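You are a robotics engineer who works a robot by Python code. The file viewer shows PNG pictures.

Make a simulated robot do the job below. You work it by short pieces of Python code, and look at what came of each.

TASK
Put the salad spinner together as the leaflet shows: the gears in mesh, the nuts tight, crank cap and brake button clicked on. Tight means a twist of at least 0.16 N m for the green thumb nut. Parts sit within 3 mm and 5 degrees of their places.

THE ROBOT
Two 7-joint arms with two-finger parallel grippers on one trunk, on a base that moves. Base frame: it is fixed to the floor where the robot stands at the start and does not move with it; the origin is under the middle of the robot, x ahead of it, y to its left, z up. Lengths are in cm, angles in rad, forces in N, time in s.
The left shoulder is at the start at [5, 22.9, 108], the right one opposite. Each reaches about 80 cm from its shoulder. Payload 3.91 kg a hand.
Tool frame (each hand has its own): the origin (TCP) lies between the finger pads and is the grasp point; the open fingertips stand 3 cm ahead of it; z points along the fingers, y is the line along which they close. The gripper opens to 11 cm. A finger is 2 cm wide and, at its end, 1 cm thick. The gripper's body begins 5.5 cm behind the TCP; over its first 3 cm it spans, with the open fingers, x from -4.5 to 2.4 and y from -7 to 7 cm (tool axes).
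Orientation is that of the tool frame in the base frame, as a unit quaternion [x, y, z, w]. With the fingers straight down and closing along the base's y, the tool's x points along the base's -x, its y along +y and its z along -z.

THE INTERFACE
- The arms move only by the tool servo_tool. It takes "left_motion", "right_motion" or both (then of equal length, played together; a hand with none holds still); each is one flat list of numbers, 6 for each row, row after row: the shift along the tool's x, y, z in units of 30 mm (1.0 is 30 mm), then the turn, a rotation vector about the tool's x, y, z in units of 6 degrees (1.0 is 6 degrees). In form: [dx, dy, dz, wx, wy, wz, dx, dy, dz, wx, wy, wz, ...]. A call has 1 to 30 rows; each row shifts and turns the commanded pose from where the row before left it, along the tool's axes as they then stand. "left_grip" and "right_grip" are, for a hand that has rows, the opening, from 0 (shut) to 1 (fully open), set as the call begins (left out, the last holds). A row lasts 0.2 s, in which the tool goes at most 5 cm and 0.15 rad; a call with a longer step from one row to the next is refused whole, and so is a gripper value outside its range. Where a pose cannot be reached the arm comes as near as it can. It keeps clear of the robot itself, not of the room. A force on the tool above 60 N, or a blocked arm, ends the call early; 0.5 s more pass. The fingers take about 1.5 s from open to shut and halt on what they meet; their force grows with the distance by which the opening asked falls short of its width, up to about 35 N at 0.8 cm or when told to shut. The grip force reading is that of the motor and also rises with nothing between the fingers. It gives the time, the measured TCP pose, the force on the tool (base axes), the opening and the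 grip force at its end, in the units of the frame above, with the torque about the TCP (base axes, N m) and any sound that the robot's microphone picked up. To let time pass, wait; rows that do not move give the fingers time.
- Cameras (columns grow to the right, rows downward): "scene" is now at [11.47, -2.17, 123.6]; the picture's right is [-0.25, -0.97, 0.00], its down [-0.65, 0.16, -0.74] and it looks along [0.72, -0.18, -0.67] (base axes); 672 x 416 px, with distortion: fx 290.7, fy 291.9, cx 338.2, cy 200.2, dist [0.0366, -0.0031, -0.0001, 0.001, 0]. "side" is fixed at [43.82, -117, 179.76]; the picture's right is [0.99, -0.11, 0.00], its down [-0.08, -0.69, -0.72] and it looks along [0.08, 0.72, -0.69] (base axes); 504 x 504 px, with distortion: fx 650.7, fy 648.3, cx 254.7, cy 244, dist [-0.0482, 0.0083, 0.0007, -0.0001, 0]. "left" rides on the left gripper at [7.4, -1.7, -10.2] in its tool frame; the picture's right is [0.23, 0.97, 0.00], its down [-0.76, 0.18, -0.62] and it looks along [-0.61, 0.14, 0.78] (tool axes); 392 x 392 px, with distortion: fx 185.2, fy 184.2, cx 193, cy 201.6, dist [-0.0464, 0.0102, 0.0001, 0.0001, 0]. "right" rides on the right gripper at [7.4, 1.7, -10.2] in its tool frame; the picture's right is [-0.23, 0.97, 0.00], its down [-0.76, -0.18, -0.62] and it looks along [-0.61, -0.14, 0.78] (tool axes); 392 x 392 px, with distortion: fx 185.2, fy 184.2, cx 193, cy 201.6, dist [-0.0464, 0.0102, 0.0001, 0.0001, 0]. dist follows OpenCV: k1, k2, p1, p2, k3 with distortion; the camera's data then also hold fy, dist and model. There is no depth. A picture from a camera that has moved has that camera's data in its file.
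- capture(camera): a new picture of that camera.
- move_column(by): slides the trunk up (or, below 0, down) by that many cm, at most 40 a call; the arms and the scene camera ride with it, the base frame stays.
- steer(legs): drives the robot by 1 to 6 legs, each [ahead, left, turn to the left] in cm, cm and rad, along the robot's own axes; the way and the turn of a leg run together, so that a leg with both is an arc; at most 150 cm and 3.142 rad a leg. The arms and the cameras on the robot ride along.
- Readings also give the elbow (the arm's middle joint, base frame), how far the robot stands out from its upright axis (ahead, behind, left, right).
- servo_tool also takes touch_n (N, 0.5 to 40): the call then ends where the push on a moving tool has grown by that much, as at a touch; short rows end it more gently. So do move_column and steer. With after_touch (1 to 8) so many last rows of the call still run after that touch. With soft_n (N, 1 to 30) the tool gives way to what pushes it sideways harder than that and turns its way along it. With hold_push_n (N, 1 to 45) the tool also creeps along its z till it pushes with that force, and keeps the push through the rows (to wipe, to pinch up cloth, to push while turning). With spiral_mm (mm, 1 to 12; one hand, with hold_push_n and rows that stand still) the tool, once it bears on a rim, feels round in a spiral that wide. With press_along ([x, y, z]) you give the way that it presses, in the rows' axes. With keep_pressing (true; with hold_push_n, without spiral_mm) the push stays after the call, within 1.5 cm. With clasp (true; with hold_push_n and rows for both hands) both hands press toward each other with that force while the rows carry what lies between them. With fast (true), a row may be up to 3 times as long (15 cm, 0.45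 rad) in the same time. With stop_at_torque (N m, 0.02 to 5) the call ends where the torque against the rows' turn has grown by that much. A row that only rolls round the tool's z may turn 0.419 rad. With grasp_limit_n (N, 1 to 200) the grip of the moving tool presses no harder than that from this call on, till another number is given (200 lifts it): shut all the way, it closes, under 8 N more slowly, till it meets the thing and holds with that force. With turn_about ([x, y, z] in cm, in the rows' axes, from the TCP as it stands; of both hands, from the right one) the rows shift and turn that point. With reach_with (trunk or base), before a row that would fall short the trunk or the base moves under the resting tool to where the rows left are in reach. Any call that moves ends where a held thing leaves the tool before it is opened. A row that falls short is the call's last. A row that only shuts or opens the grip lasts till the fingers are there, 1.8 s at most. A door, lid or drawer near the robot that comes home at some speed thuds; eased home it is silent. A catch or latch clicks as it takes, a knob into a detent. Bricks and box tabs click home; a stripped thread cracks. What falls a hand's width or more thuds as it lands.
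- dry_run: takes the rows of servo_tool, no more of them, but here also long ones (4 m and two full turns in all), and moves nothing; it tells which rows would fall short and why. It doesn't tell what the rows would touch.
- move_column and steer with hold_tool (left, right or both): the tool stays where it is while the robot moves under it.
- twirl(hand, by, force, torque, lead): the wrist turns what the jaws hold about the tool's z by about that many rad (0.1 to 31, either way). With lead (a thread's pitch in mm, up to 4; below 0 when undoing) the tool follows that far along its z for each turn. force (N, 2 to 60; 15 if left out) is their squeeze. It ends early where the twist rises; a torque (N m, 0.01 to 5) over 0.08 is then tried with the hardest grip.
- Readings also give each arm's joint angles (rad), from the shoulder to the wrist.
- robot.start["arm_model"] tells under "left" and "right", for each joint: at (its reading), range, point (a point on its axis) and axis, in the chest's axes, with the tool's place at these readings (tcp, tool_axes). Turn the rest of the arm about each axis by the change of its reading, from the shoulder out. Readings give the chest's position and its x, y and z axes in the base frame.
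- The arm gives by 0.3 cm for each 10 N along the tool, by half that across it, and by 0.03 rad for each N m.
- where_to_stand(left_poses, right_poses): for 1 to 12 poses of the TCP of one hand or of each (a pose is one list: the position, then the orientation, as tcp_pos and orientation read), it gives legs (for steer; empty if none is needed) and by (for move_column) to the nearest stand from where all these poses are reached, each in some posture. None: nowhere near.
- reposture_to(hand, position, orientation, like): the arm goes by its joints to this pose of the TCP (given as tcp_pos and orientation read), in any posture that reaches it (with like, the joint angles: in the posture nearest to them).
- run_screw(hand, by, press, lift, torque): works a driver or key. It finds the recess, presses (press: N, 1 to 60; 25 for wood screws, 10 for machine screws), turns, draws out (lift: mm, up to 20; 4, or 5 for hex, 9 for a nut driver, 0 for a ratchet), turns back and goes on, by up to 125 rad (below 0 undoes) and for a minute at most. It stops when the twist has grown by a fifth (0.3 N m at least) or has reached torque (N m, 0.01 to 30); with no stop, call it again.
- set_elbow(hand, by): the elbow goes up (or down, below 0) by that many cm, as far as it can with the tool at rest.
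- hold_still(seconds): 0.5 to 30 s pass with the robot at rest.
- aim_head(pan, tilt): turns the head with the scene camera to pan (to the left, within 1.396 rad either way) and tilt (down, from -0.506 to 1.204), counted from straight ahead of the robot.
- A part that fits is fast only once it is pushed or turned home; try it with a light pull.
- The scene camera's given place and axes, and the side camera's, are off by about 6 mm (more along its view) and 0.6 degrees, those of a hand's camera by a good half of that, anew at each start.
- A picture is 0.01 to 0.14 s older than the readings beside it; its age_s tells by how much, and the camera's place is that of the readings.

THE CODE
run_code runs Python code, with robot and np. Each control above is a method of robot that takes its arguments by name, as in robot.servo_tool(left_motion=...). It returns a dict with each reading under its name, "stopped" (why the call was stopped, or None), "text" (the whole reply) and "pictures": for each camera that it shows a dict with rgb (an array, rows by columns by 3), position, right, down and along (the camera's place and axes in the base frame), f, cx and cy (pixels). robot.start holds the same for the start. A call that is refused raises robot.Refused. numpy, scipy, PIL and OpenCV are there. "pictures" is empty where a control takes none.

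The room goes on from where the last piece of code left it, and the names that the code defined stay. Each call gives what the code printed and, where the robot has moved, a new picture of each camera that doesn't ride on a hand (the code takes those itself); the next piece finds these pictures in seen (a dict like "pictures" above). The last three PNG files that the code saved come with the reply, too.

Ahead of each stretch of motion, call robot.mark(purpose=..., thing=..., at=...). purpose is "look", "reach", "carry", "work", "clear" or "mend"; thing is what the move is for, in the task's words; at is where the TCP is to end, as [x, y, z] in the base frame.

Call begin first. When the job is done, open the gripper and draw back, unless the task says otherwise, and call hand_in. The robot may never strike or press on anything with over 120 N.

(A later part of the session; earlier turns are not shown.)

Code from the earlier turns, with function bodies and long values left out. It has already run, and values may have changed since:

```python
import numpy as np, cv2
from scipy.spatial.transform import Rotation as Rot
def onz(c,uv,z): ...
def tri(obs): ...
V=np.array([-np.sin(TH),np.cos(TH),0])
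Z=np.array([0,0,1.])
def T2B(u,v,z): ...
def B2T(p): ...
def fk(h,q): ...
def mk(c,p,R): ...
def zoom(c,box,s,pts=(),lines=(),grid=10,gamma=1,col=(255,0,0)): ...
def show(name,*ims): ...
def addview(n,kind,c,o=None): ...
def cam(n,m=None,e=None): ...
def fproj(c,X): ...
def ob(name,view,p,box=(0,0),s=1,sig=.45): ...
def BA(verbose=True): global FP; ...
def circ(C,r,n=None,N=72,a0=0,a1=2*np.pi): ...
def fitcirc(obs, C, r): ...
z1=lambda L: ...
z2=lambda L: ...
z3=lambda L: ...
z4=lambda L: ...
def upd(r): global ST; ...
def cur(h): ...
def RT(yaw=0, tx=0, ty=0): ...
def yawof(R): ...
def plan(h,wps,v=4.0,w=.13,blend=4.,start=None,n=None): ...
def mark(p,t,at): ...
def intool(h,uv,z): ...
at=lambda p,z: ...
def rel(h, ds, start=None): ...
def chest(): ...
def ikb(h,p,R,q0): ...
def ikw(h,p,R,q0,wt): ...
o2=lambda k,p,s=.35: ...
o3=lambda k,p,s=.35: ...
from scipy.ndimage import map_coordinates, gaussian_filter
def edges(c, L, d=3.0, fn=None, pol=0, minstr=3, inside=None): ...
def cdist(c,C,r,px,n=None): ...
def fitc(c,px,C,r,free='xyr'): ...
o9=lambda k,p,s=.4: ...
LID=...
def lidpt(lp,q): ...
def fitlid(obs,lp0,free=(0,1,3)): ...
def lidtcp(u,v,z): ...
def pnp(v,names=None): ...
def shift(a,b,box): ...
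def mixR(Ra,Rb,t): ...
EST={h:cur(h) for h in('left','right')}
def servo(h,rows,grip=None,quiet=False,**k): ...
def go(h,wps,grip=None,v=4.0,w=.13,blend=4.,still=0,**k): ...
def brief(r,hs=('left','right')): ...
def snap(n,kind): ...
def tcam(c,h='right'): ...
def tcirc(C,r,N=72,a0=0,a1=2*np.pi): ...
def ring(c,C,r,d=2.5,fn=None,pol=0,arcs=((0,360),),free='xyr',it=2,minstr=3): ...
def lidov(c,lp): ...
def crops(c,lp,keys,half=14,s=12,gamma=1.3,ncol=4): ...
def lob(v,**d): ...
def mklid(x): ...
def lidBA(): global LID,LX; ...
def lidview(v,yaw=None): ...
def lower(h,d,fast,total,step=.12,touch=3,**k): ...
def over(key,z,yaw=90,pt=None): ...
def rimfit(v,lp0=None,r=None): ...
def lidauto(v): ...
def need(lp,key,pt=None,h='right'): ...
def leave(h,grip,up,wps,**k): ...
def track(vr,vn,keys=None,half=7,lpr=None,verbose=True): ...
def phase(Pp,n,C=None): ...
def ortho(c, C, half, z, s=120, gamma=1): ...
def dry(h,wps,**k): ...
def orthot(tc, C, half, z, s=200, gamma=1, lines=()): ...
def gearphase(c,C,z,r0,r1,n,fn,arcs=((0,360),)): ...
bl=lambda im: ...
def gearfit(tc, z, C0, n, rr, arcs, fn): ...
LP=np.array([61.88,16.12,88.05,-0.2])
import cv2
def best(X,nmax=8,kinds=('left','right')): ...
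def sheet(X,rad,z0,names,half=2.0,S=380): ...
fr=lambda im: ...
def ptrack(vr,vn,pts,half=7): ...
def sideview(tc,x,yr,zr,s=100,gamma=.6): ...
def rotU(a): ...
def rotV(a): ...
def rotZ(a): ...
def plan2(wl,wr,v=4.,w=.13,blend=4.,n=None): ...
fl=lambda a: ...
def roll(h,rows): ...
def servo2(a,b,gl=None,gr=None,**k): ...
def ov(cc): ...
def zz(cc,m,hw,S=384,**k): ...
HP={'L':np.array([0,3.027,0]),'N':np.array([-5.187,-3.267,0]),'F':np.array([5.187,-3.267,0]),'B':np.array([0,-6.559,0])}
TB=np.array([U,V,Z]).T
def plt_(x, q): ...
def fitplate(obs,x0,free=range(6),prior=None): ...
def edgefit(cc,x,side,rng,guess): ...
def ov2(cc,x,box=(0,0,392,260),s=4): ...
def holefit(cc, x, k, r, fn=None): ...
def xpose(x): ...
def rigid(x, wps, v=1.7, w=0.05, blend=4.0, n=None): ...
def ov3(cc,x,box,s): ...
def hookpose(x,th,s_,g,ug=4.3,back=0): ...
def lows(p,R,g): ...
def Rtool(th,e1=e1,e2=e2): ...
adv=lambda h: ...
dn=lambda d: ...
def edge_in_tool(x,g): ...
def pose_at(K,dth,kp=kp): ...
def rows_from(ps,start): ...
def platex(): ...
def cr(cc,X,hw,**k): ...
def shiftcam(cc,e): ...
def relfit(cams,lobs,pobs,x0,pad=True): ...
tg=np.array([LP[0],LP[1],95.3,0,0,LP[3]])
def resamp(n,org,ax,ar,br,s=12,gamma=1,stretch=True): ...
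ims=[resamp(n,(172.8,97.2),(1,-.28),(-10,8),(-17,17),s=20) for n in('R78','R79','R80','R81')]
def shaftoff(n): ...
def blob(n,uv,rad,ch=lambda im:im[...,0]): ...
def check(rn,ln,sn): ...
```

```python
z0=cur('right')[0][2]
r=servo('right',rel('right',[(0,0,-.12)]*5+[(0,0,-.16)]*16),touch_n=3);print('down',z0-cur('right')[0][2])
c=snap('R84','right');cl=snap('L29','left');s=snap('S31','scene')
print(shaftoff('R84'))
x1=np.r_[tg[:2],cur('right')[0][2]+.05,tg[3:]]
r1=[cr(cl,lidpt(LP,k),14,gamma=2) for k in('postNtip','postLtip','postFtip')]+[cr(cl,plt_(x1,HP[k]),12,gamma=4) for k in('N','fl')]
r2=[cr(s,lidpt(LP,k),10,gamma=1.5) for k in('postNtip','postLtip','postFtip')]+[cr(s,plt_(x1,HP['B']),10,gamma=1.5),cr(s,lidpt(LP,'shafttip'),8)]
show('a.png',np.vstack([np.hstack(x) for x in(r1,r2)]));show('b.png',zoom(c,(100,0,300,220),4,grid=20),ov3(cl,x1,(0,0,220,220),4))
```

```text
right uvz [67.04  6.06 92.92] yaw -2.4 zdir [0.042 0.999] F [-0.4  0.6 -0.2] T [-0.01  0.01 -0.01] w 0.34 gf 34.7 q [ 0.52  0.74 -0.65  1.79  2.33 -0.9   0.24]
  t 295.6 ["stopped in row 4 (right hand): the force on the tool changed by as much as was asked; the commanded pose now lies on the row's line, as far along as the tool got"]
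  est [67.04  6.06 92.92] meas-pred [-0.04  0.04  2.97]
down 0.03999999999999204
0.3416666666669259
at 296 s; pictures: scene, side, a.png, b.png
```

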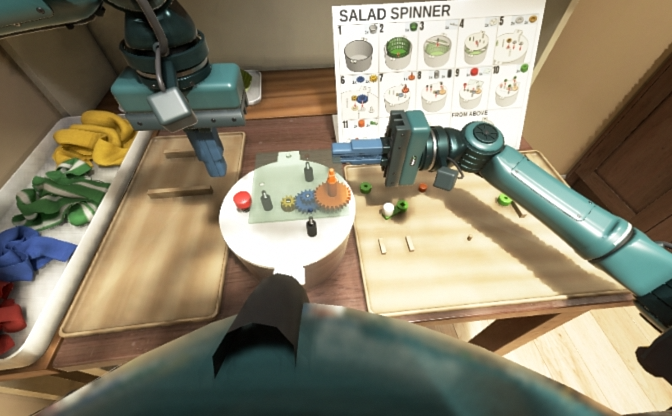

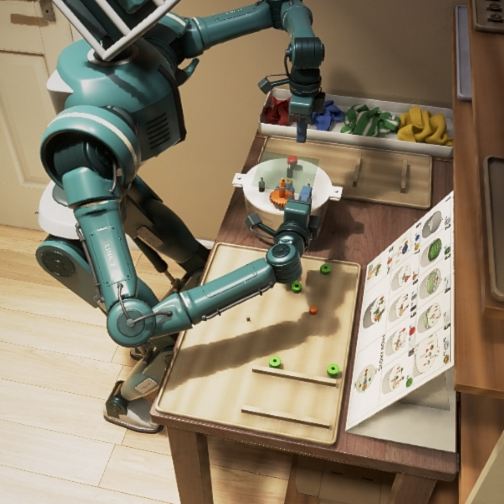

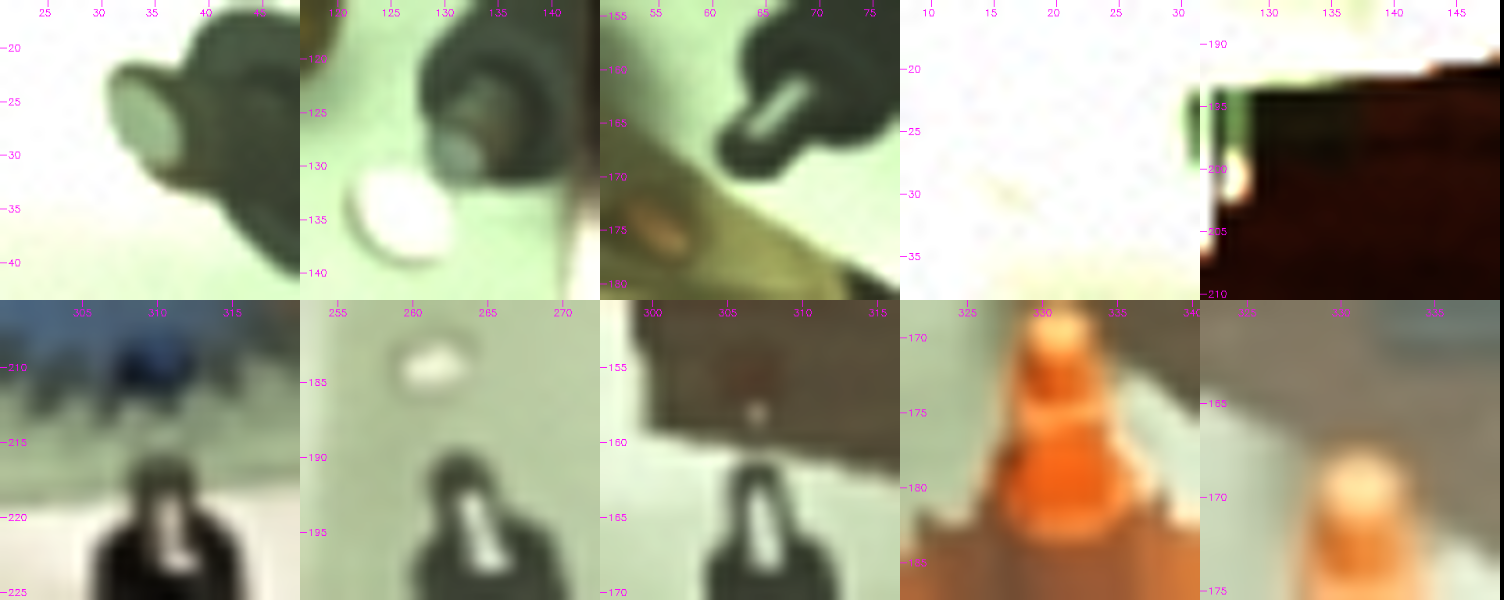

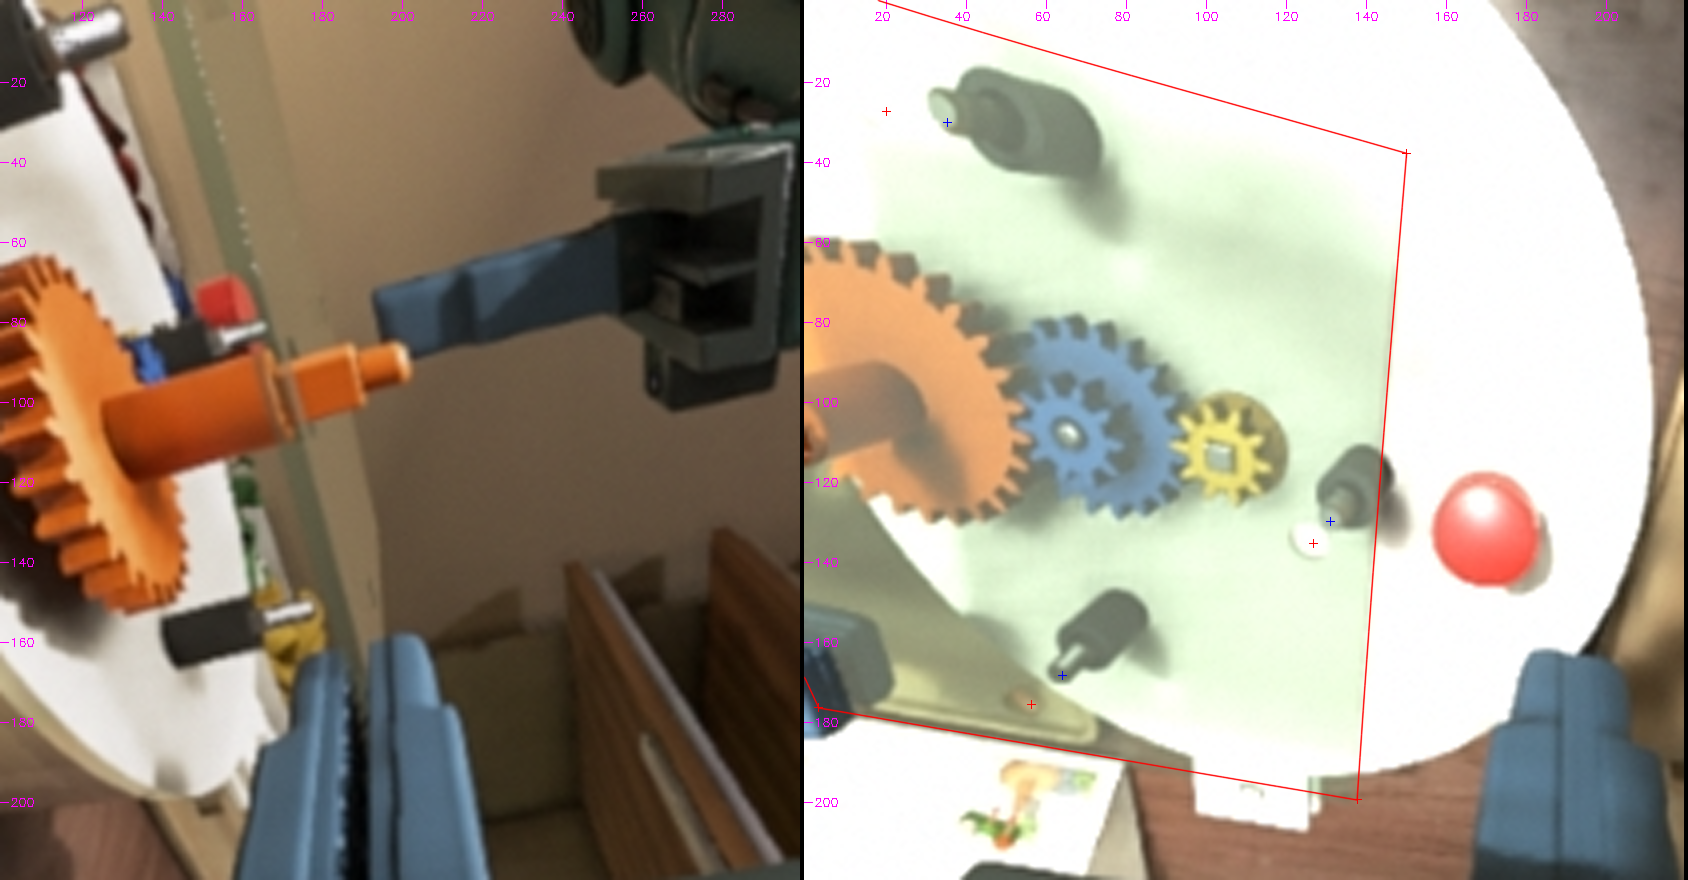

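```python
z0=cur('right')[0][2];R=cur('right')[1]
mark('work','clear cover plate',at(cur('right')[0],90.35))
r=servo('right',np.zeros((3,6)),hold_push_n=3,spiral_mm=3,press_along=[float(x) for x in R.T@(-Z)]);print('down',z0-cur('right')[0][2])
c=snap('R85','right');cl=snap('L30','left');s=snap('S32','scene')
x1=np.r_[tg[:2],cur('right')[0][2]+.05,tg[3:]]
r1=[cr(cl,lidpt(LP,k),14,gamma=2) for k in('postNtip','postLtip','postFtip')]+[cr(cl,plt_(x1,HP[k]),12,gamma=4) for k in('N','fl')]
r2=[cr(s,lidpt(LP,k),10,gamma=1.5) for k in('postNtip','postLtip','postFtip')]+[cr(s,plt_(x1,HP['B']),10,gamma=1.5),cr(s,lidpt(LP,'shafttip'),8)]
show('a.png',np.vstack([np.hstack(x) for x in(r1,r2)]));show('b.png',zoom(c,(100,0,300,220),4,grid=20),ov3(cl,x1,(0,0,220,220),4))
```

```text
right uvz [67.27  6.16 90.31] yaw -2.2 zdir [0.039 0.999] F [1.3 0.1 0.5] T [ 0.03 -0.01  0.  ] w 0.34 gf 35.5 q [ 0.48  0.7  -0.64  1.74  2.32 -0.94  0.16]
  t 303.4 ['the right tool went since the first touch: [0.13, -0.02, -2.56]', 'stopped in row 3 (right hand): it sank and bears again, or is held from two sides; the commanded pose is now the measured one']
  est [67.27  6.16 90.31] meas-pred [ 0.23  0.11 -2.61]
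down 2.6099999999999994
at 303 s; pictures: scene, side, a.png, b.png
```

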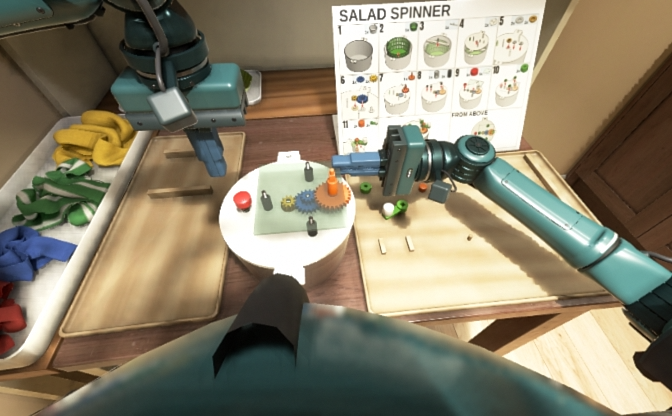

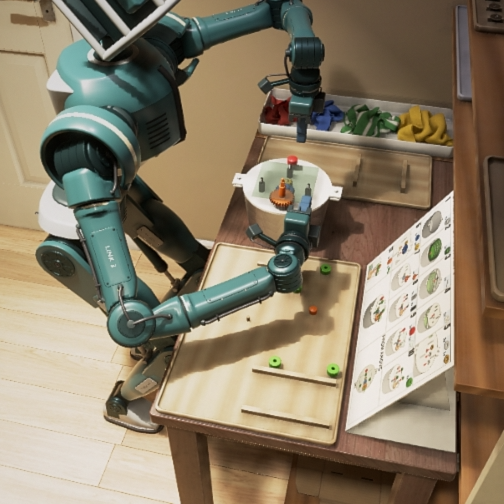

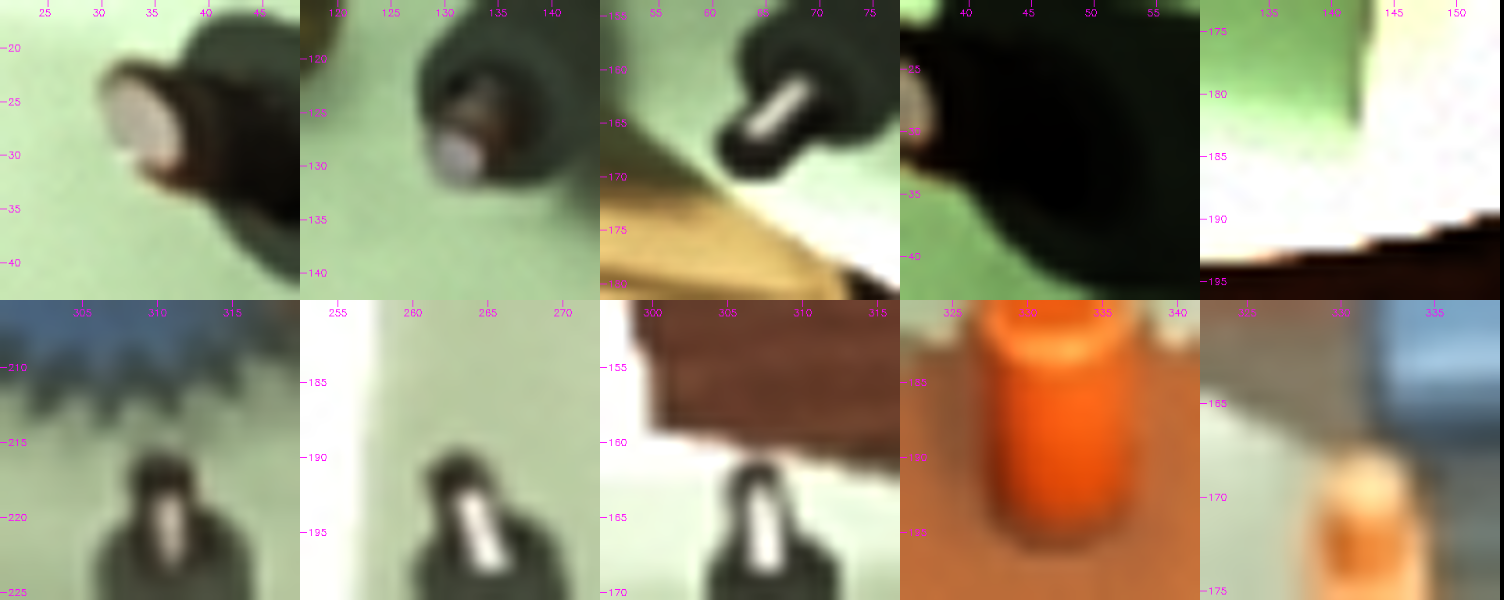

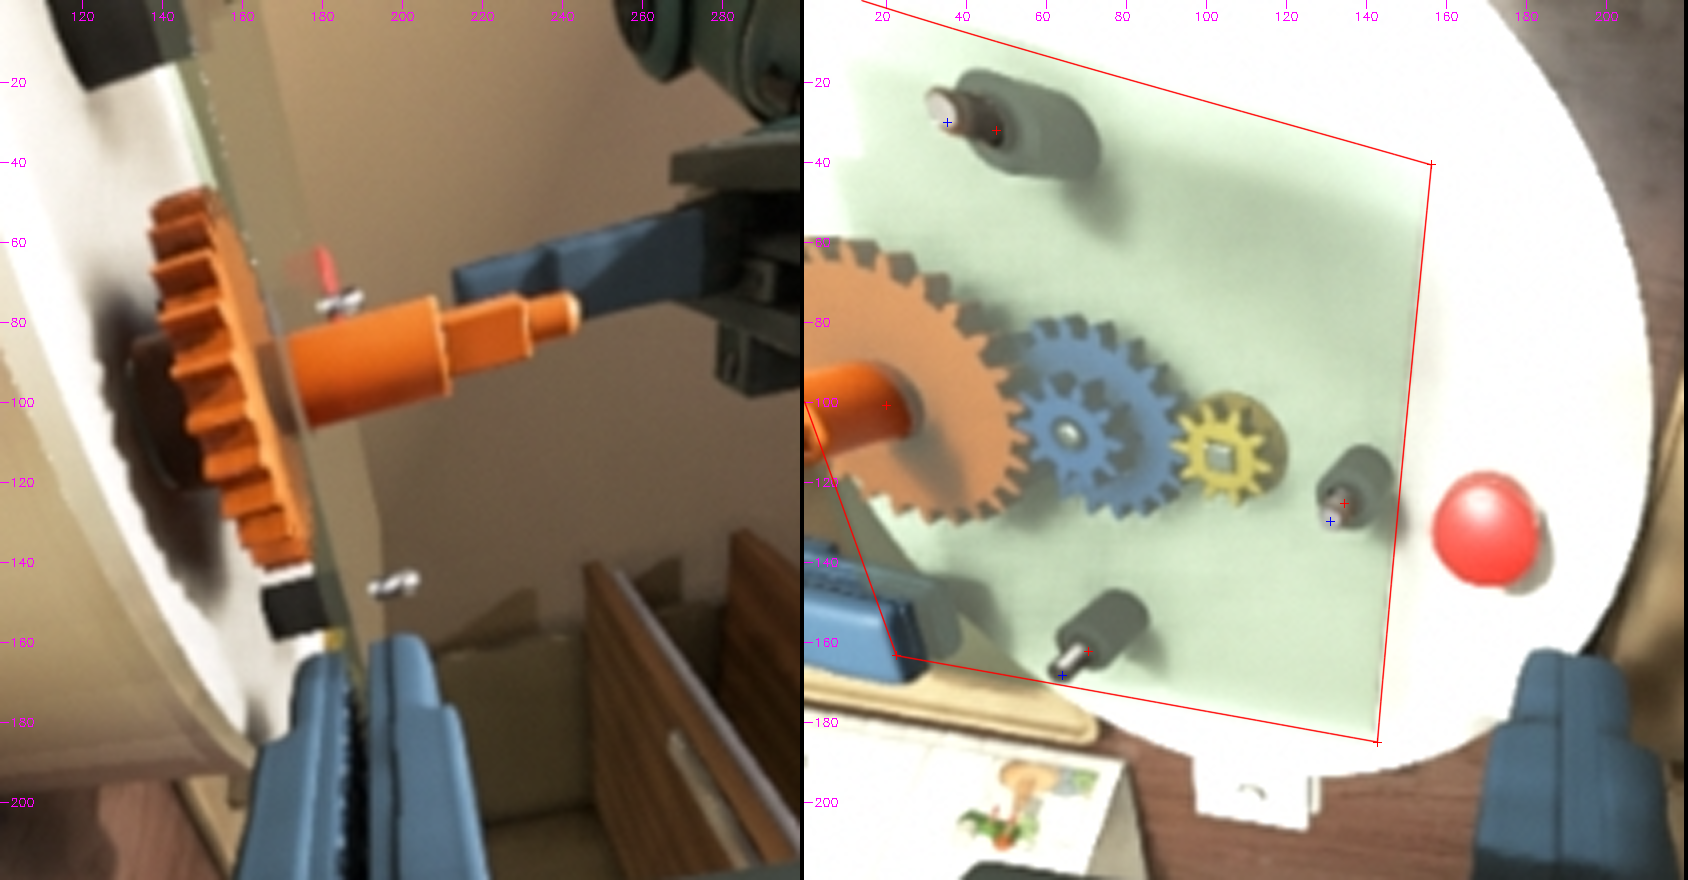

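```python
def boxpts(x,y,z,st=1.0):
    g=[np.linspace(a,b,max(2,int(abs(b-a)/st)+1)) for a,b in(x,y,z)];P=np.stack(np.meshgrid(*g),-1).reshape(-1,3)
    m=np.zeros(len(P),bool)
    for i,(a,b) in enumerate((x,y,z)): m|=np.isclose(P[:,i],a)|np.isclose(P[:,i],b)
    return P[m]
def handpts(h,g):
    sg=1 if h=='right' else -1
    f=np.vstack([boxpts((-1,1),(s_*g/2,s_*(g/2+1)),(0,3),.5) for s_ in(-1,1)]+[boxpts((-1,1),(s_*g/2,s_*(g/2+1.5)),(-5.5,.2)) for s_ in(-1,1)])
    b=np.vstack([boxpts((-2.4,2.4),(-7.1,7.1),(-12,-5.5)),boxpts((-4.5,-2.4),(-3.5,3.5),(-12,-5.5)),boxpts((6.3,10.4),(sg*1.9-2,sg*1.9+2),(-13.5,-9.5)),boxpts((-4,4),(-4,4),(-28,-12),2)])
    return f,b
def clear(P):
    T=P@TB;o={};du=T[:,0]-LP[0];dv=T[:,1]-LP[1];z=T[:,2]
    sd=lambda a,b:np.hypot(np.maximum(a,0),np.maximum(b,0))+np.minimum(np.maximum(a,b),0)
    o['bowl']=sd(np.hypot(du,dv)-10,z-88.05);o['lug']=sd(sd(np.abs(du)-12.6,np.abs(dv)-1.8),np.abs(z-88)-.7)
    o['plate']=sd(sd(np.abs(du)-6.4,np.abs(dv+2)-6.25),np.abs(z-90.38)-.18);o['shaft']=sd(np.hypot(du,dv+6.56)-.7,z-94.85);o['button']=sd(np.hypot(du,dv-6.23)-1.2,z-90.7)
    o['posts']=np.min([sd(np.hypot(du-LID[k][0],dv-LID[k][1])-NUT.get(k,.3),z-92.0) for k in('postL','postN','postF')],0)
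    o['tray']=z-76.58;o['leaf']=np.where(T[:,1]<7,((82-T[:,0])*26+(z-76)*15)/30,99)
    if KNOB is not None: o['knob']=sd(np.hypot(T[:,0]-KNOB[0],T[:,1]-KNOB[1])-1,z-KNOB[2])
    return {k:float(v.min()) for k,v in o.items()}
NUT={};KNOB=(65.3,-.5,80.1)
def sweep(h,rows,g,show_=True,lim=2.5):
    p,R=EST[h];f,b=handpts(h,g)
    for i,w in enumerate(rows):
        p=p+R@w[:3]*3;R=R@Rot.from_rotvec(np.radians(6)*w[3:]).as_matrix()
        cf,cb=clear(p+f@R.T),clear(p+b@R.T)
        print(i,B2T(p).round(1),'fingers',{k:round(v,1) for k,v in cf.items() if v<lim},'body',{k:round(v,1) for k,v in cb.items() if v<lim+1})
p0,R0=EST['right'];tgt=T2B(73.2,1.75,82.9)
wr=[(p0-3.5*V,R0),(T2B(71,-.5,94),mixR(R0,RT(90),.55)),(T2B(73.2,1.2,90),RT(90)),(tgt,RT(90))]
b=plan('right',wr,v=2.5,w=.14,blend=3,start=EST['right']);print(len(b));sweep('right',b,3.3)
print(robot.dry_run(right_motion=fl(b))['text'])
# left wall
c16=cam('L16');show('a.png',zoom(c16,(200,0,392,260),4,grid=20),zoom(s,(0,0,200,260),4,grid=20))
```

```text
21
0 [67.3  4.9 90.3] fingers {'bowl': -0.3, 'plate': 1.4} body {'knob': 3.0}
1 [67.7  2.7 90.8] fingers {'bowl': 1.5, 'plate': 2.4} body {}
2 [68.   2.3 91. ] fingers {'bowl': 2.2} body {}
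3 [68.3  1.9 91.3] fingers {} body {}
4 [68.6  1.5 91.7] fingers {} body {}
5 [69.   1.2 92.1] fingers {} body {}
6 [69.5  0.8 92.5] fingers {} body {}
7 [69.9  0.5 92.8] fingers {} body {}
8 [70.3  0.3 93. ] fingers {} body {}
9 [70.6  0.2 93. ] fingers {} body {}
10 [71.   0.1 93. ] fingers {} body {}
11 [71.4  0.1 92.8] fingers {} body {}
12 [71.8  0.2 92.5] fingers {} body {}
13 [72.1  0.4 92. ] fingers {} body {}
14 [72.4  0.6 91.4] fingers {} body {}
15 [72.6  0.8 90.8] fingers {} body {}
16 [72.8  1.  90.1] fingers {} body {}
17 [73.1  1.3 88.5] fingers {} body {}
18 [73.2  1.5 86.1] fingers {} body {'plate': 2.6}
19 [73.2  1.7 83.9] fingers {} body {'bowl': 3.0, 'plate': 2.2}
20 [73.2  1.8 82.9] fingers {} body {'bowl': 2.6, 'plate': 2.2}
every row is in reach
at 303 s; pictures: scene, side, a.png
```

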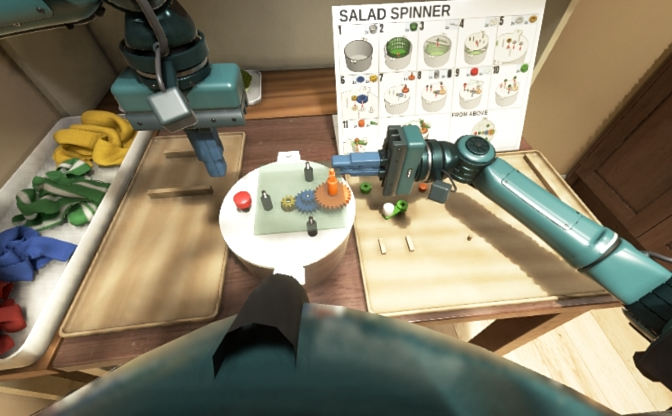

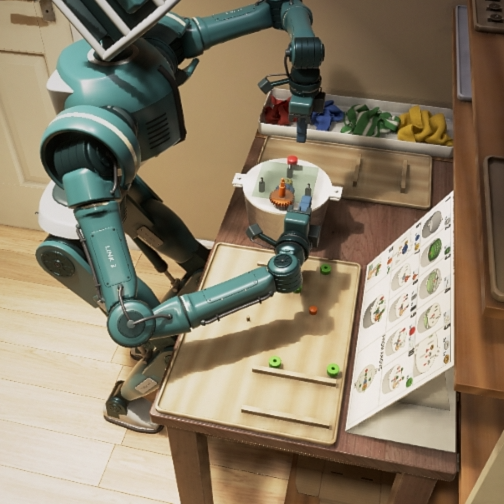

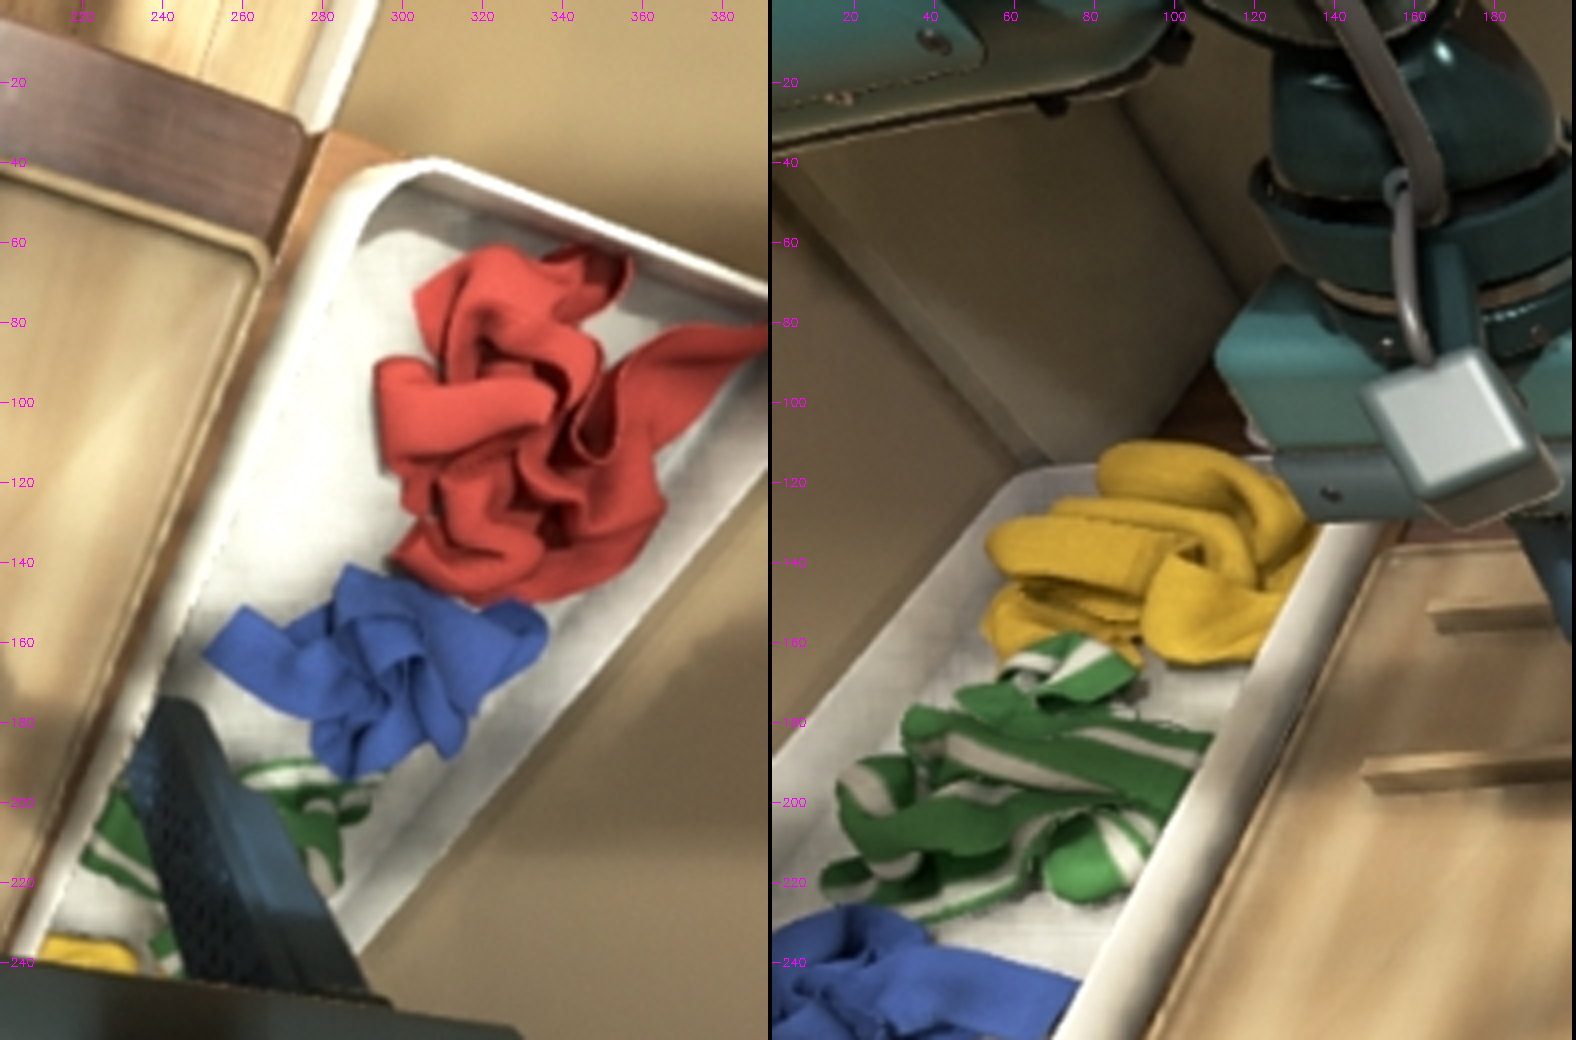

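```python
for uv in((275,32),(283,2)): print('floor/wall line',B2T(onz(c16,np.array(uv,float),0)).round(1))
RLp=rotZ(15)@rotU(-62)@RT(0);print(B2T(RLp[:,2]).round(2))
cpt=T2B(58.3,24.4,88.05)
f,bb=handpts('left',0);fr_=f@RLp.T;low=fr_[fr_[:,2]<fr_[:,2].min()+.02].mean(0);print(B2T(low))
pLp=cpt-low;print(B2T(pLp).round(2))
P=np.vstack([f,bb])@RLp.T+pLp;T=P@TB
for k in('postL','postN','postF'):
    q=B2T(lidpt(LP,k));d=np.hypot(T[:,0]-q[0],T[:,1]-q[1]);print(k,[(zz_,d[T[:,2]>zz_].min().round(1)) for zz_ in(90,93,97,99,102)])
print(clear(pLp+f@RLp.T),clear(pLp+bb@RLp.T))
q0=np.array(r['left_joint angles']);cp,cR_=chest()
q=ikw('left',pLp,RLp,q0,[.3]*7);print(q0,q.round(2),'elbow',B2T(cp+cR_@fk('left',q)[2]).round(1),'now',B2T(np.array(r['left_elbow'])).round(1))
wl=[(T2B(60,27,96),mixR(EST['left'][1],RLp,.6)),(pLp+[0,0,1.0],RLp)]
a=plan('left',wl,v=2.5,w=.12,blend=3,start=EST['left']);print(len(a));sweep('left',a,0)
print(robot.dry_run(left_motion=fl(a))['text'])
```

```text
floor/wall line [35.2 73.5  0. ]
floor/wall line [25.8 72.2  0. ]
[ 0.23 -0.85 -0.47]
[ 0.564 -2.105 -2.291]
[57.74 26.51 90.34]
postL [(90, np.float64(5.6)), (93, np.float64(9.7)), (97, np.float64(9.7)), (99, np.float64(9.7)), (102, np.float64(15.4))]
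postN [(90, np.float64(10.8)), (93, np.float64(14.6)), (97, np.float64(14.6)), (99, np.float64(14.6)), (102, np.float64(20.3))]
postF [(90, np.float64(13.7)), (93, np.float64(17.4)), (97, np.float64(17.4)), (99, np.float64(17.4)), (102, np.float64(23.1))]
{'bowl': -1.4210854715202004e-14, 'lug': 5.4301269719463106, 'plate': 2.8898717663416846, 'shaft': 13.622447355183471, 'button': 1.5544788259149904, 'posts': 4.879784288046039, 'tray': 11.469999999999985, 'leaf': 99.0, 'knob': 25.822567749284094} {'bowl': 7.566603347289036, 'lug': 13.186364400664448, 'plate': 10.211899824584261, 'shaft': 18.776145367346974, 'button': 8.777311144175988, 'posts': 11.683371185148946, 'tray': 10.074527967240613, 'leaf': 99.0, 'knob': 34.189085789153644}
[ 1.737  0.613 -1.496  1.92  -1.384  1.702 -1.82 ] [ 1.22  1.37 -1.56  2.33 -1.11  0.43 -2.43] elbow [ 35.6  66.1 105.5] now [ 54.2  52.7 113. ]
11
0 [63.  24.8 97.5] fingers {} body {}
1 [62.5 25.2 97.2] fingers {} body {}
2 [61.9 25.6 96.9] fingers {} body {}
3 [61.3 26.  96.6] fingers {} body {}
4 [60.8 26.3 96.3] fingers {} body {}
5 [60.3 26.6 95.8] fingers {} body {}
6 [59.7 26.7 95.1] fingers {} body {}
7 [59.1 26.8 94.1] fingers {'button': 2.1} body {}
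8 [58.5 26.7 92.9] fingers {'bowl': 2.2, 'button': 1.6} body {}
9 [58.  26.6 91.8] fingers {'bowl': 1.4, 'button': 1.5} body {}
10 [57.7 26.5 91.3] fingers {'bowl': 1.0, 'button': 1.6} body {}
every row is in reach
at 303 s; pictures: scene, side
```

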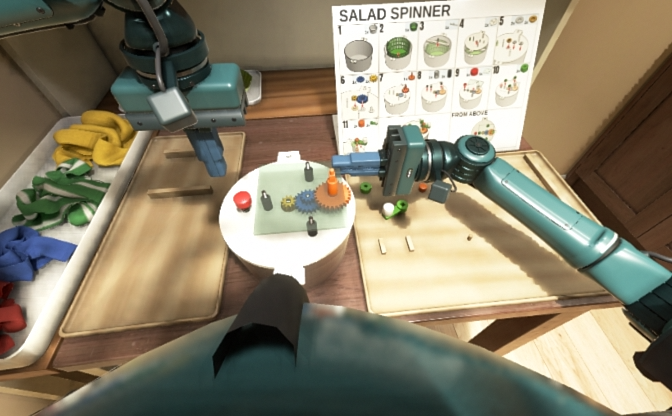

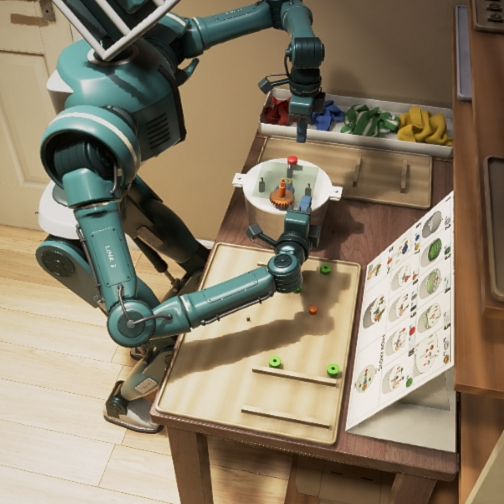

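```python
def cand(cpt,az,tilt,roll_=0):
    R=rotZ(az)@rotU(-tilt)@RT(roll_);fr_=f@R.T;low=fr_[fr_[:,2]<fr_[:,2].min()+.02].mean(0);p=cpt-low
    T=(np.vstack([f,bb])@R.T+p)@TB;q=B2T(lidpt(LP,'postL'));d=np.hypot(T[:,0]-q[0],T[:,1]-q[1]);q2=B2T(lidpt(LP,'postF'));d2=np.hypot(T[:,0]-q2[0],T[:,1]-q2[1])
    qq=q0.copy();pa,Ra=EST['left']
    for t in np.linspace(.2,1,5): qq=ikw('left',pa+(p-pa)*t,mixR(Ra,R,t),qq,[.1]*7)
    cl_=clear(p+f@R.T)
    print(B2T(cpt)[:2].round(1),az,tilt,roll_,'dL z>97.5: %.1f z>102: %.1f'%(d[T[:,2]>97.5].min(),d[T[:,2]>102].min()),'dF %.1f'%d2[T[:,2]>97.5].min(),'btn %.1f'%cl_['button'],'q',qq.round(2),'elbow',B2T(cp+cR_@fk('left',qq)[2]).round(1));return p,R
for cpt,az in((T2B(58.3,24.4,88.05),15),(T2B(58.3,24.4,88.05),35),(T2B(65.4,24.4,88.05),-20),(T2B(65.4,24.4,88.05),-40),(T2B(66.5,23.9,88.05),-55)):
    for tilt,ro in((62,0),(45,90),(35,-45)): cand(cpt,az,tilt,ro)
```

```text
[58.3 24.4] 15 62 0 dL z>97.5: 9.7 z>102: 15.4 dF 17.4 btn 1.6 q [ 1.09  1.37 -1.42  2.33 -1.14  0.45 -2.4 ] elbow [ 35.3  66.1 104.7]
[58.3 24.4] 15 45 90 dL z>97.5: 6.8 z>102: 6.8 dF 14.3 btn 1.2 q [ 1.39  1.24 -1.53  2.36 -1.51  0.75 -0.28] elbow [ 39.6  64.8 106.2]
[58.3 24.4] 15 35 -45 dL z>97.5: 5.3 z>102: 7.7 dF 13.4 btn 1.1 q [ 1.39  1.11 -1.43  2.35 -1.58  1.   -2.45] elbow [ 43.3  63.  105.8]
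[58.3 24.4] 35 62 0 dL z>97.5: 10.1 z>102: 15.8 dF 18.2 btn 1.7 q [ 0.91  1.39 -1.33  2.51 -2.34  0.36 -1.14] elbow [ 34.   66.3 104.1]
[58.3 24.4] 35 45 90 dL z>97.5: 7.1 z>102: 7.1 dF 15.3 btn 1.2 q [ 1.2   1.23 -1.36  2.51 -2.03  0.84  0.4 ] elbow [ 39.4  64.7 104.2]
[58.3 24.4] 35 35 -45 dL z>97.5: 5.5 z>102: 7.2 dF 13.3 btn 1.0 q [ 1.43  1.09 -1.49  2.47 -1.91  1.04 -1.88] elbow [ 43.8  62.8 106.3]
[65.4 24.4] -20 62 0 dL z>97.5: 9.8 z>102: 15.6 dF 14.3 btn 1.5 q [ 1.1   0.89 -1.18  1.61 -0.81  1.31 -2.98] elbow [47.  59.  99.3]
[65.4 24.4] -20 45 90 dL z>97.5: 7.1 z>102: 7.1 dF 11.2 btn 1.2 q [ 1.39  0.89 -1.46  1.73 -0.96  1.24 -1.23] elbow [ 48.7  59.  104.8]
[65.4 24.4] -20 35 -45 dL z>97.5: 4.7 z>102: 6.5 dF 10.5 btn 1.1 q [ 0.91  0.59 -0.68  1.9  -1.57  1.77 -3.  ] elbow [49.7 52.5 93.3]
[65.4 24.4] -40 62 0 dL z>97.5: 10.0 z>102: 15.7 dF 13.1 btn 1.7 q [ 0.9   0.51 -0.68  1.33 -1.14  1.92 -3.  ] elbow [50.6 50.2 92.3]
[65.4 24.4] -40 45 90 dL z>97.5: 7.1 z>102: 7.1 dF 9.8 btn 1.2 q [ 1.41  0.73 -1.46  1.51 -0.9   1.51 -1.52] elbow [ 52.1  55.4 104.7]
[65.4 24.4] -40 35 -45 dL z>97.5: 5.4 z>102: 7.5 dF 10.4 btn 0.8 q [ 0.93  0.45 -0.63  1.86 -1.52  2.01 -3.  ] elbow [51.7 48.7 92.6]
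[66.5 23.9] -55 62 0 dL z>97.5: 10.2 z>102: 15.9 dF 11.9 btn 2.6 q [ 1.    0.43 -0.78  1.25 -1.12  2.01 -3.  ] elbow [52.9 48.  94. ]
[66.5 23.9] -55 45 90 dL z>97.5: 7.3 z>102: 7.3 dF 8.6 btn 2.1 q [ 1.44  0.56 -1.48  1.3  -0.91  1.72 -1.74] elbow [ 55.   51.  104.8]
[66.5 23.9] -55 35 -45 dL z>97.5: 5.6 z>102: 8.0 dF 9.4 btn 1.5 q [ 1.02  0.43 -0.74  1.83 -1.44  2.01 -3.  ] elbow [53.2 48.  94.5]
at 303 s; pictures: none, as the robot has not moved
```

```python
pLp,RLp=cand(T2B(65.4,24.3,88.05),-18,62,15)
p0,R0=EST['right']
mark('clear','clear cover plate',p0-3.5*V)
r=servo('right',np.vstack([np.zeros((2,6)),plan('right',[(p0-3.5*V,R0)],v=1.5,start=EST['right'])]),grip=1.2)
c=snap('R86','right')
p0,R0=EST['right'];tgt=T2B(73.2,1.75,82.9)
wr=[(T2B(71,-.5,94),mixR(R0,RT(90),.55)),(T2B(73.2,1.2,90),RT(90)),(tgt,RT(90))]
wl=[(T2B(65.5,27,96),mixR(EST['left'][1],RLp,.65)),(pLp+[0,0,1.0],RLp)]
a,b=plan2(wl,wr,v=2.5,w=.14,blend=3);print(len(a));sweep('left',a,0,lim=1.5);sweep('right',b,3.3,lim=1.5)
txt=robot.dry_run(left_motion=fl(a),right_motion=fl(b))['text'];print(txt)
show('a.png',cv2.resize(c['rgb'],None,fx=2.5,fy=2.5,interpolation=cv2.INTER_CUBIC))
```

```text
[65.4 24.3] -18 62 15 dL z>97.5: 9.4 z>102: 14.2 dF 14.5 btn 1.0 q [ 1.11  0.93 -1.21  1.67 -0.79  1.25 -2.7 ] elbow [ 46.1  59.9 100. ]
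right uvz [67.23  2.65 90.34] yaw -2.2 zdir [0.039 0.999] F [-0.2  0.8 -0.7] T [0.02 0.02 0.04] w 1.23 gf 0.0 q [ 0.44  0.75 -0.58  1.71  2.38 -1.01  0.12]
  t 305.2 []
  est [67.25  2.66 90.32] meas-pred [-0.04 -0.01  0.03]
20
0 [63.4 24.6 97.5] fingers {} body {}
1 [63.6 24.8 97.4] fingers {} body {}
2 [63.8 25.  97.3] fingers {} body {}
3 [63.9 25.2 97.1] fingers {} body {}
4 [64.1 25.4 97. ] fingers {} body {}
5 [64.3 25.6 96.9] fingers {} body {}
6 [64.5 25.8 96.7] fingers {} body {}
7 [64.6 26.  96.6] fingers {} body {}
8 [64.8 26.2 96.4] fingers {} body {}
9 [64.9 26.3 96.2] fingers {} body {}
10 [65.  26.5 96. ] fingers {} body {}
11 [65.1 26.6 95.8] fingers {} body {}
12 [65.3 26.7 95.5] fingers {} body {}
13 [65.4 26.8 95. ] fingers {} body {}
14 [65.4 26.8 94.4] fingers {} body {}
15 [65.4 26.7 93.8] fingers {} body {}
16 [65.4 26.7 93.1] fingers {} body {}
17 [65.4 26.6 92.4] fingers {'button': 1.5} body {}
18 [65.4 26.5 91.8] fingers {'bowl': 1.2, 'button': 1.2} body {}
19 [65.4 26.5 91.5] fingers {'bowl': 1.0, 'button': 1.2} body {}
0 [67.5  2.5 90.5] fingers {} body {}
1 [67.9  2.1 91. ] fingers {} body {}
2 [68.3  1.8 91.4] fingers {} body {}
3 [68.8  1.4 91.8] fingers {} body {}
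4 [69.2  1.  92.2] fingers {} body {}
5 [69.6  0.7 92.6] fingers {} body {}
6 [70.   0.4 92.8] fingers {} body {}
7 [70.4  0.3 93. ] fingers {} body {}
8 [70.7  0.1 93.1] fingers {} body {}
9 [71.1  0.1 93. ] fingers {} body {}
10 [71.5  0.1 92.8] fingers {} body {}
11 [71.8  0.2 92.4] fingers {} body {}
12 [72.2  0.4 91.9] fingers {} body {}
13 [72.4  0.6 91.3] fingers {} body {}
14 [72.7  0.8 90.7] fingers {} body {}
15 [72.9  1.  90. ] fingers {} body {}
16 [73.1  1.3 88.4] fingers {} body {}
17 [73.2  1.5 86. ] fingers {} body {}
18 [73.2  1.7 83.9] fingers {} body {'plate': 2.2}
19 [73.2  1.8 82.9] fingers {} body {'plate': 2.2}
every row is in reach
at 305 s; pictures: scene, side, a.png
```

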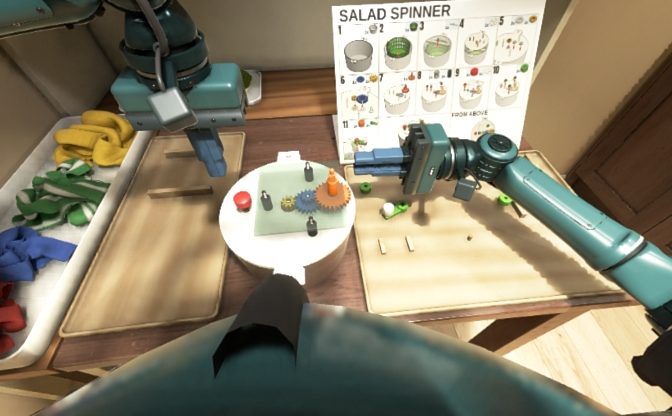

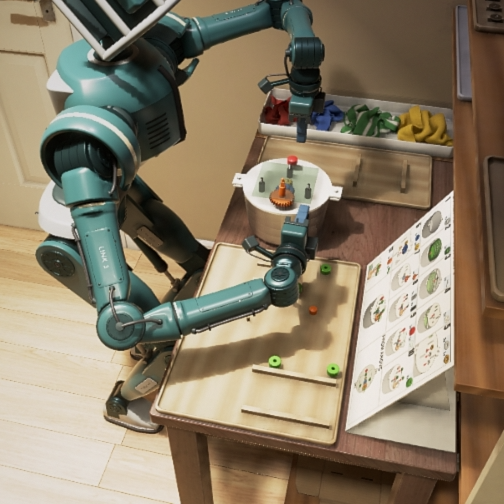

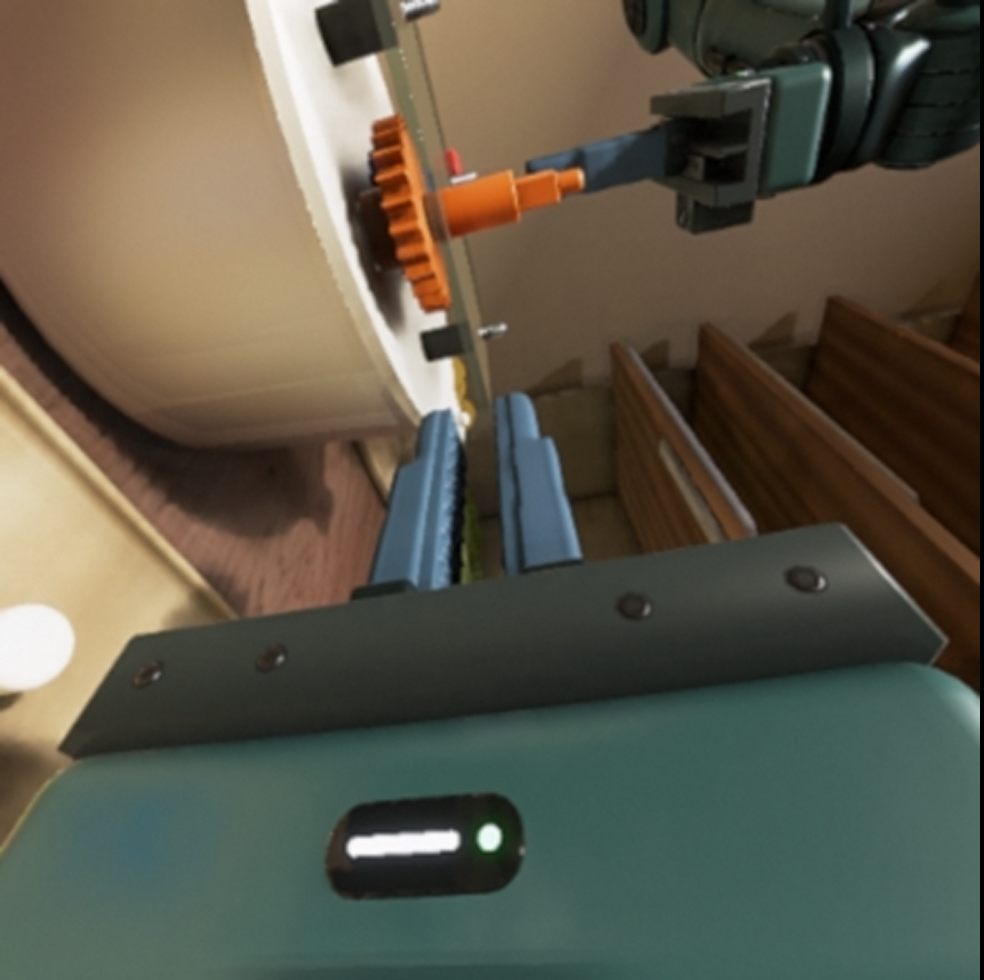

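```python
import inspect
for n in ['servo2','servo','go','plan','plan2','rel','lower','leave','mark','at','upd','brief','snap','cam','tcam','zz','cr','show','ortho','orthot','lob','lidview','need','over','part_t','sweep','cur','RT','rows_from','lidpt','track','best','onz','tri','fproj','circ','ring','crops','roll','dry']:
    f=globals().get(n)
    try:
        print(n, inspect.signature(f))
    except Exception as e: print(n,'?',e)
print(np.array(a).shape,np.array(b).shape, pLp, tgt)
print(cur('left'),cur('right'))
print(LP,LID)
```

```text
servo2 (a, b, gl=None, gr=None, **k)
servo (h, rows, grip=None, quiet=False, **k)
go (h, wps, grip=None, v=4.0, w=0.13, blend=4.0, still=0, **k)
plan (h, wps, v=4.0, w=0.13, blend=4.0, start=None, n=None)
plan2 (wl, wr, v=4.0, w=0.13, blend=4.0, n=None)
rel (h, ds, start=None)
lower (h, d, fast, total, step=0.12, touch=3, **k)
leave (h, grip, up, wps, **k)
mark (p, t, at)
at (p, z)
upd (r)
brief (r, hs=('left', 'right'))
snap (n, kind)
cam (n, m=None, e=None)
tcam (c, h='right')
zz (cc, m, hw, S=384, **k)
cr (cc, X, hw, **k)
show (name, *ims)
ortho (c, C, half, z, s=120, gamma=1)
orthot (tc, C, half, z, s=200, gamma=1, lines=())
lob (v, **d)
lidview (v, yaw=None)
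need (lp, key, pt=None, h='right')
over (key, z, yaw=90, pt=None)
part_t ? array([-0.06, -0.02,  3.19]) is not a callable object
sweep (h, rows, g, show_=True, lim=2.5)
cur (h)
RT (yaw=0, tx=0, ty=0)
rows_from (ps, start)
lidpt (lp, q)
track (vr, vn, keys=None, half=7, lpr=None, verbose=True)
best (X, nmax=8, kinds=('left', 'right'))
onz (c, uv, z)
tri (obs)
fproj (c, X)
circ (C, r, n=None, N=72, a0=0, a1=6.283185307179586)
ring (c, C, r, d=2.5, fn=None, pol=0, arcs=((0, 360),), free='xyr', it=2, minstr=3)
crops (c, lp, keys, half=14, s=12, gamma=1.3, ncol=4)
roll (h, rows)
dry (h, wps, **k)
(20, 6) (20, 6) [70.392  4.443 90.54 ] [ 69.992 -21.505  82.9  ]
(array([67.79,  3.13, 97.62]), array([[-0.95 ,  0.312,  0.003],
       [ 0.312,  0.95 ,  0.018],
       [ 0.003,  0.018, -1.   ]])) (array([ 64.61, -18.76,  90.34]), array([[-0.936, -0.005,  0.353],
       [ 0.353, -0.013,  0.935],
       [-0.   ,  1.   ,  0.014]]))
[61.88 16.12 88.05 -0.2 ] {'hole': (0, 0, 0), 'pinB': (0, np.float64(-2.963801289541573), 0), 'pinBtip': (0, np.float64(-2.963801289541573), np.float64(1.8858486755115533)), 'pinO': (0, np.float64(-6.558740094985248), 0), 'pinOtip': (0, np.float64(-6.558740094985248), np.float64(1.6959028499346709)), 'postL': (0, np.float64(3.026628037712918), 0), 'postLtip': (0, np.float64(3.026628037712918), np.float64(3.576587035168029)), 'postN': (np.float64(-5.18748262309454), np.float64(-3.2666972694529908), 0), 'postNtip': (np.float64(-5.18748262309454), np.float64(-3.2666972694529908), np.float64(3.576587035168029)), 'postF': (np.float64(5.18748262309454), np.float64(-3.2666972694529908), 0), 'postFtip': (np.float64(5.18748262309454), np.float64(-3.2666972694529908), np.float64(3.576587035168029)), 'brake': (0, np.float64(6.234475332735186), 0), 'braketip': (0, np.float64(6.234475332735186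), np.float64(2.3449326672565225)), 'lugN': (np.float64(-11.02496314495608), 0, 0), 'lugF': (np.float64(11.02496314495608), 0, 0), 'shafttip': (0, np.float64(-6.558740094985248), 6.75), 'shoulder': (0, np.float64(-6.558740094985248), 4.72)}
at 305 s; pictures: none, as the robot has not moved
```

```python
print(seen.keys())
from PIL import Image
c=robot.capture('scene')['pictures']['scene']; d=robot.capture('side')['pictures']['side']
Image.fromarray(c['rgb']).resize((1344,832),Image.LANCZOS).save('s.png')
Image.fromarray(d['rgb']).resize((1008,1008),Image.LANCZOS).save('d.png')
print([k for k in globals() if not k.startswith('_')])
```

```text
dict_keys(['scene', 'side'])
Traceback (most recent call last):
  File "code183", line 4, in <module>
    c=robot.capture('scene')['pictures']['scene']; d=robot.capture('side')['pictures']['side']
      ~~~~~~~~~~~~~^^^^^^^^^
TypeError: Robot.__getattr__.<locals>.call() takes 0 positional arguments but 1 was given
at 305 s; pictures: none, as the robot has not moved
```

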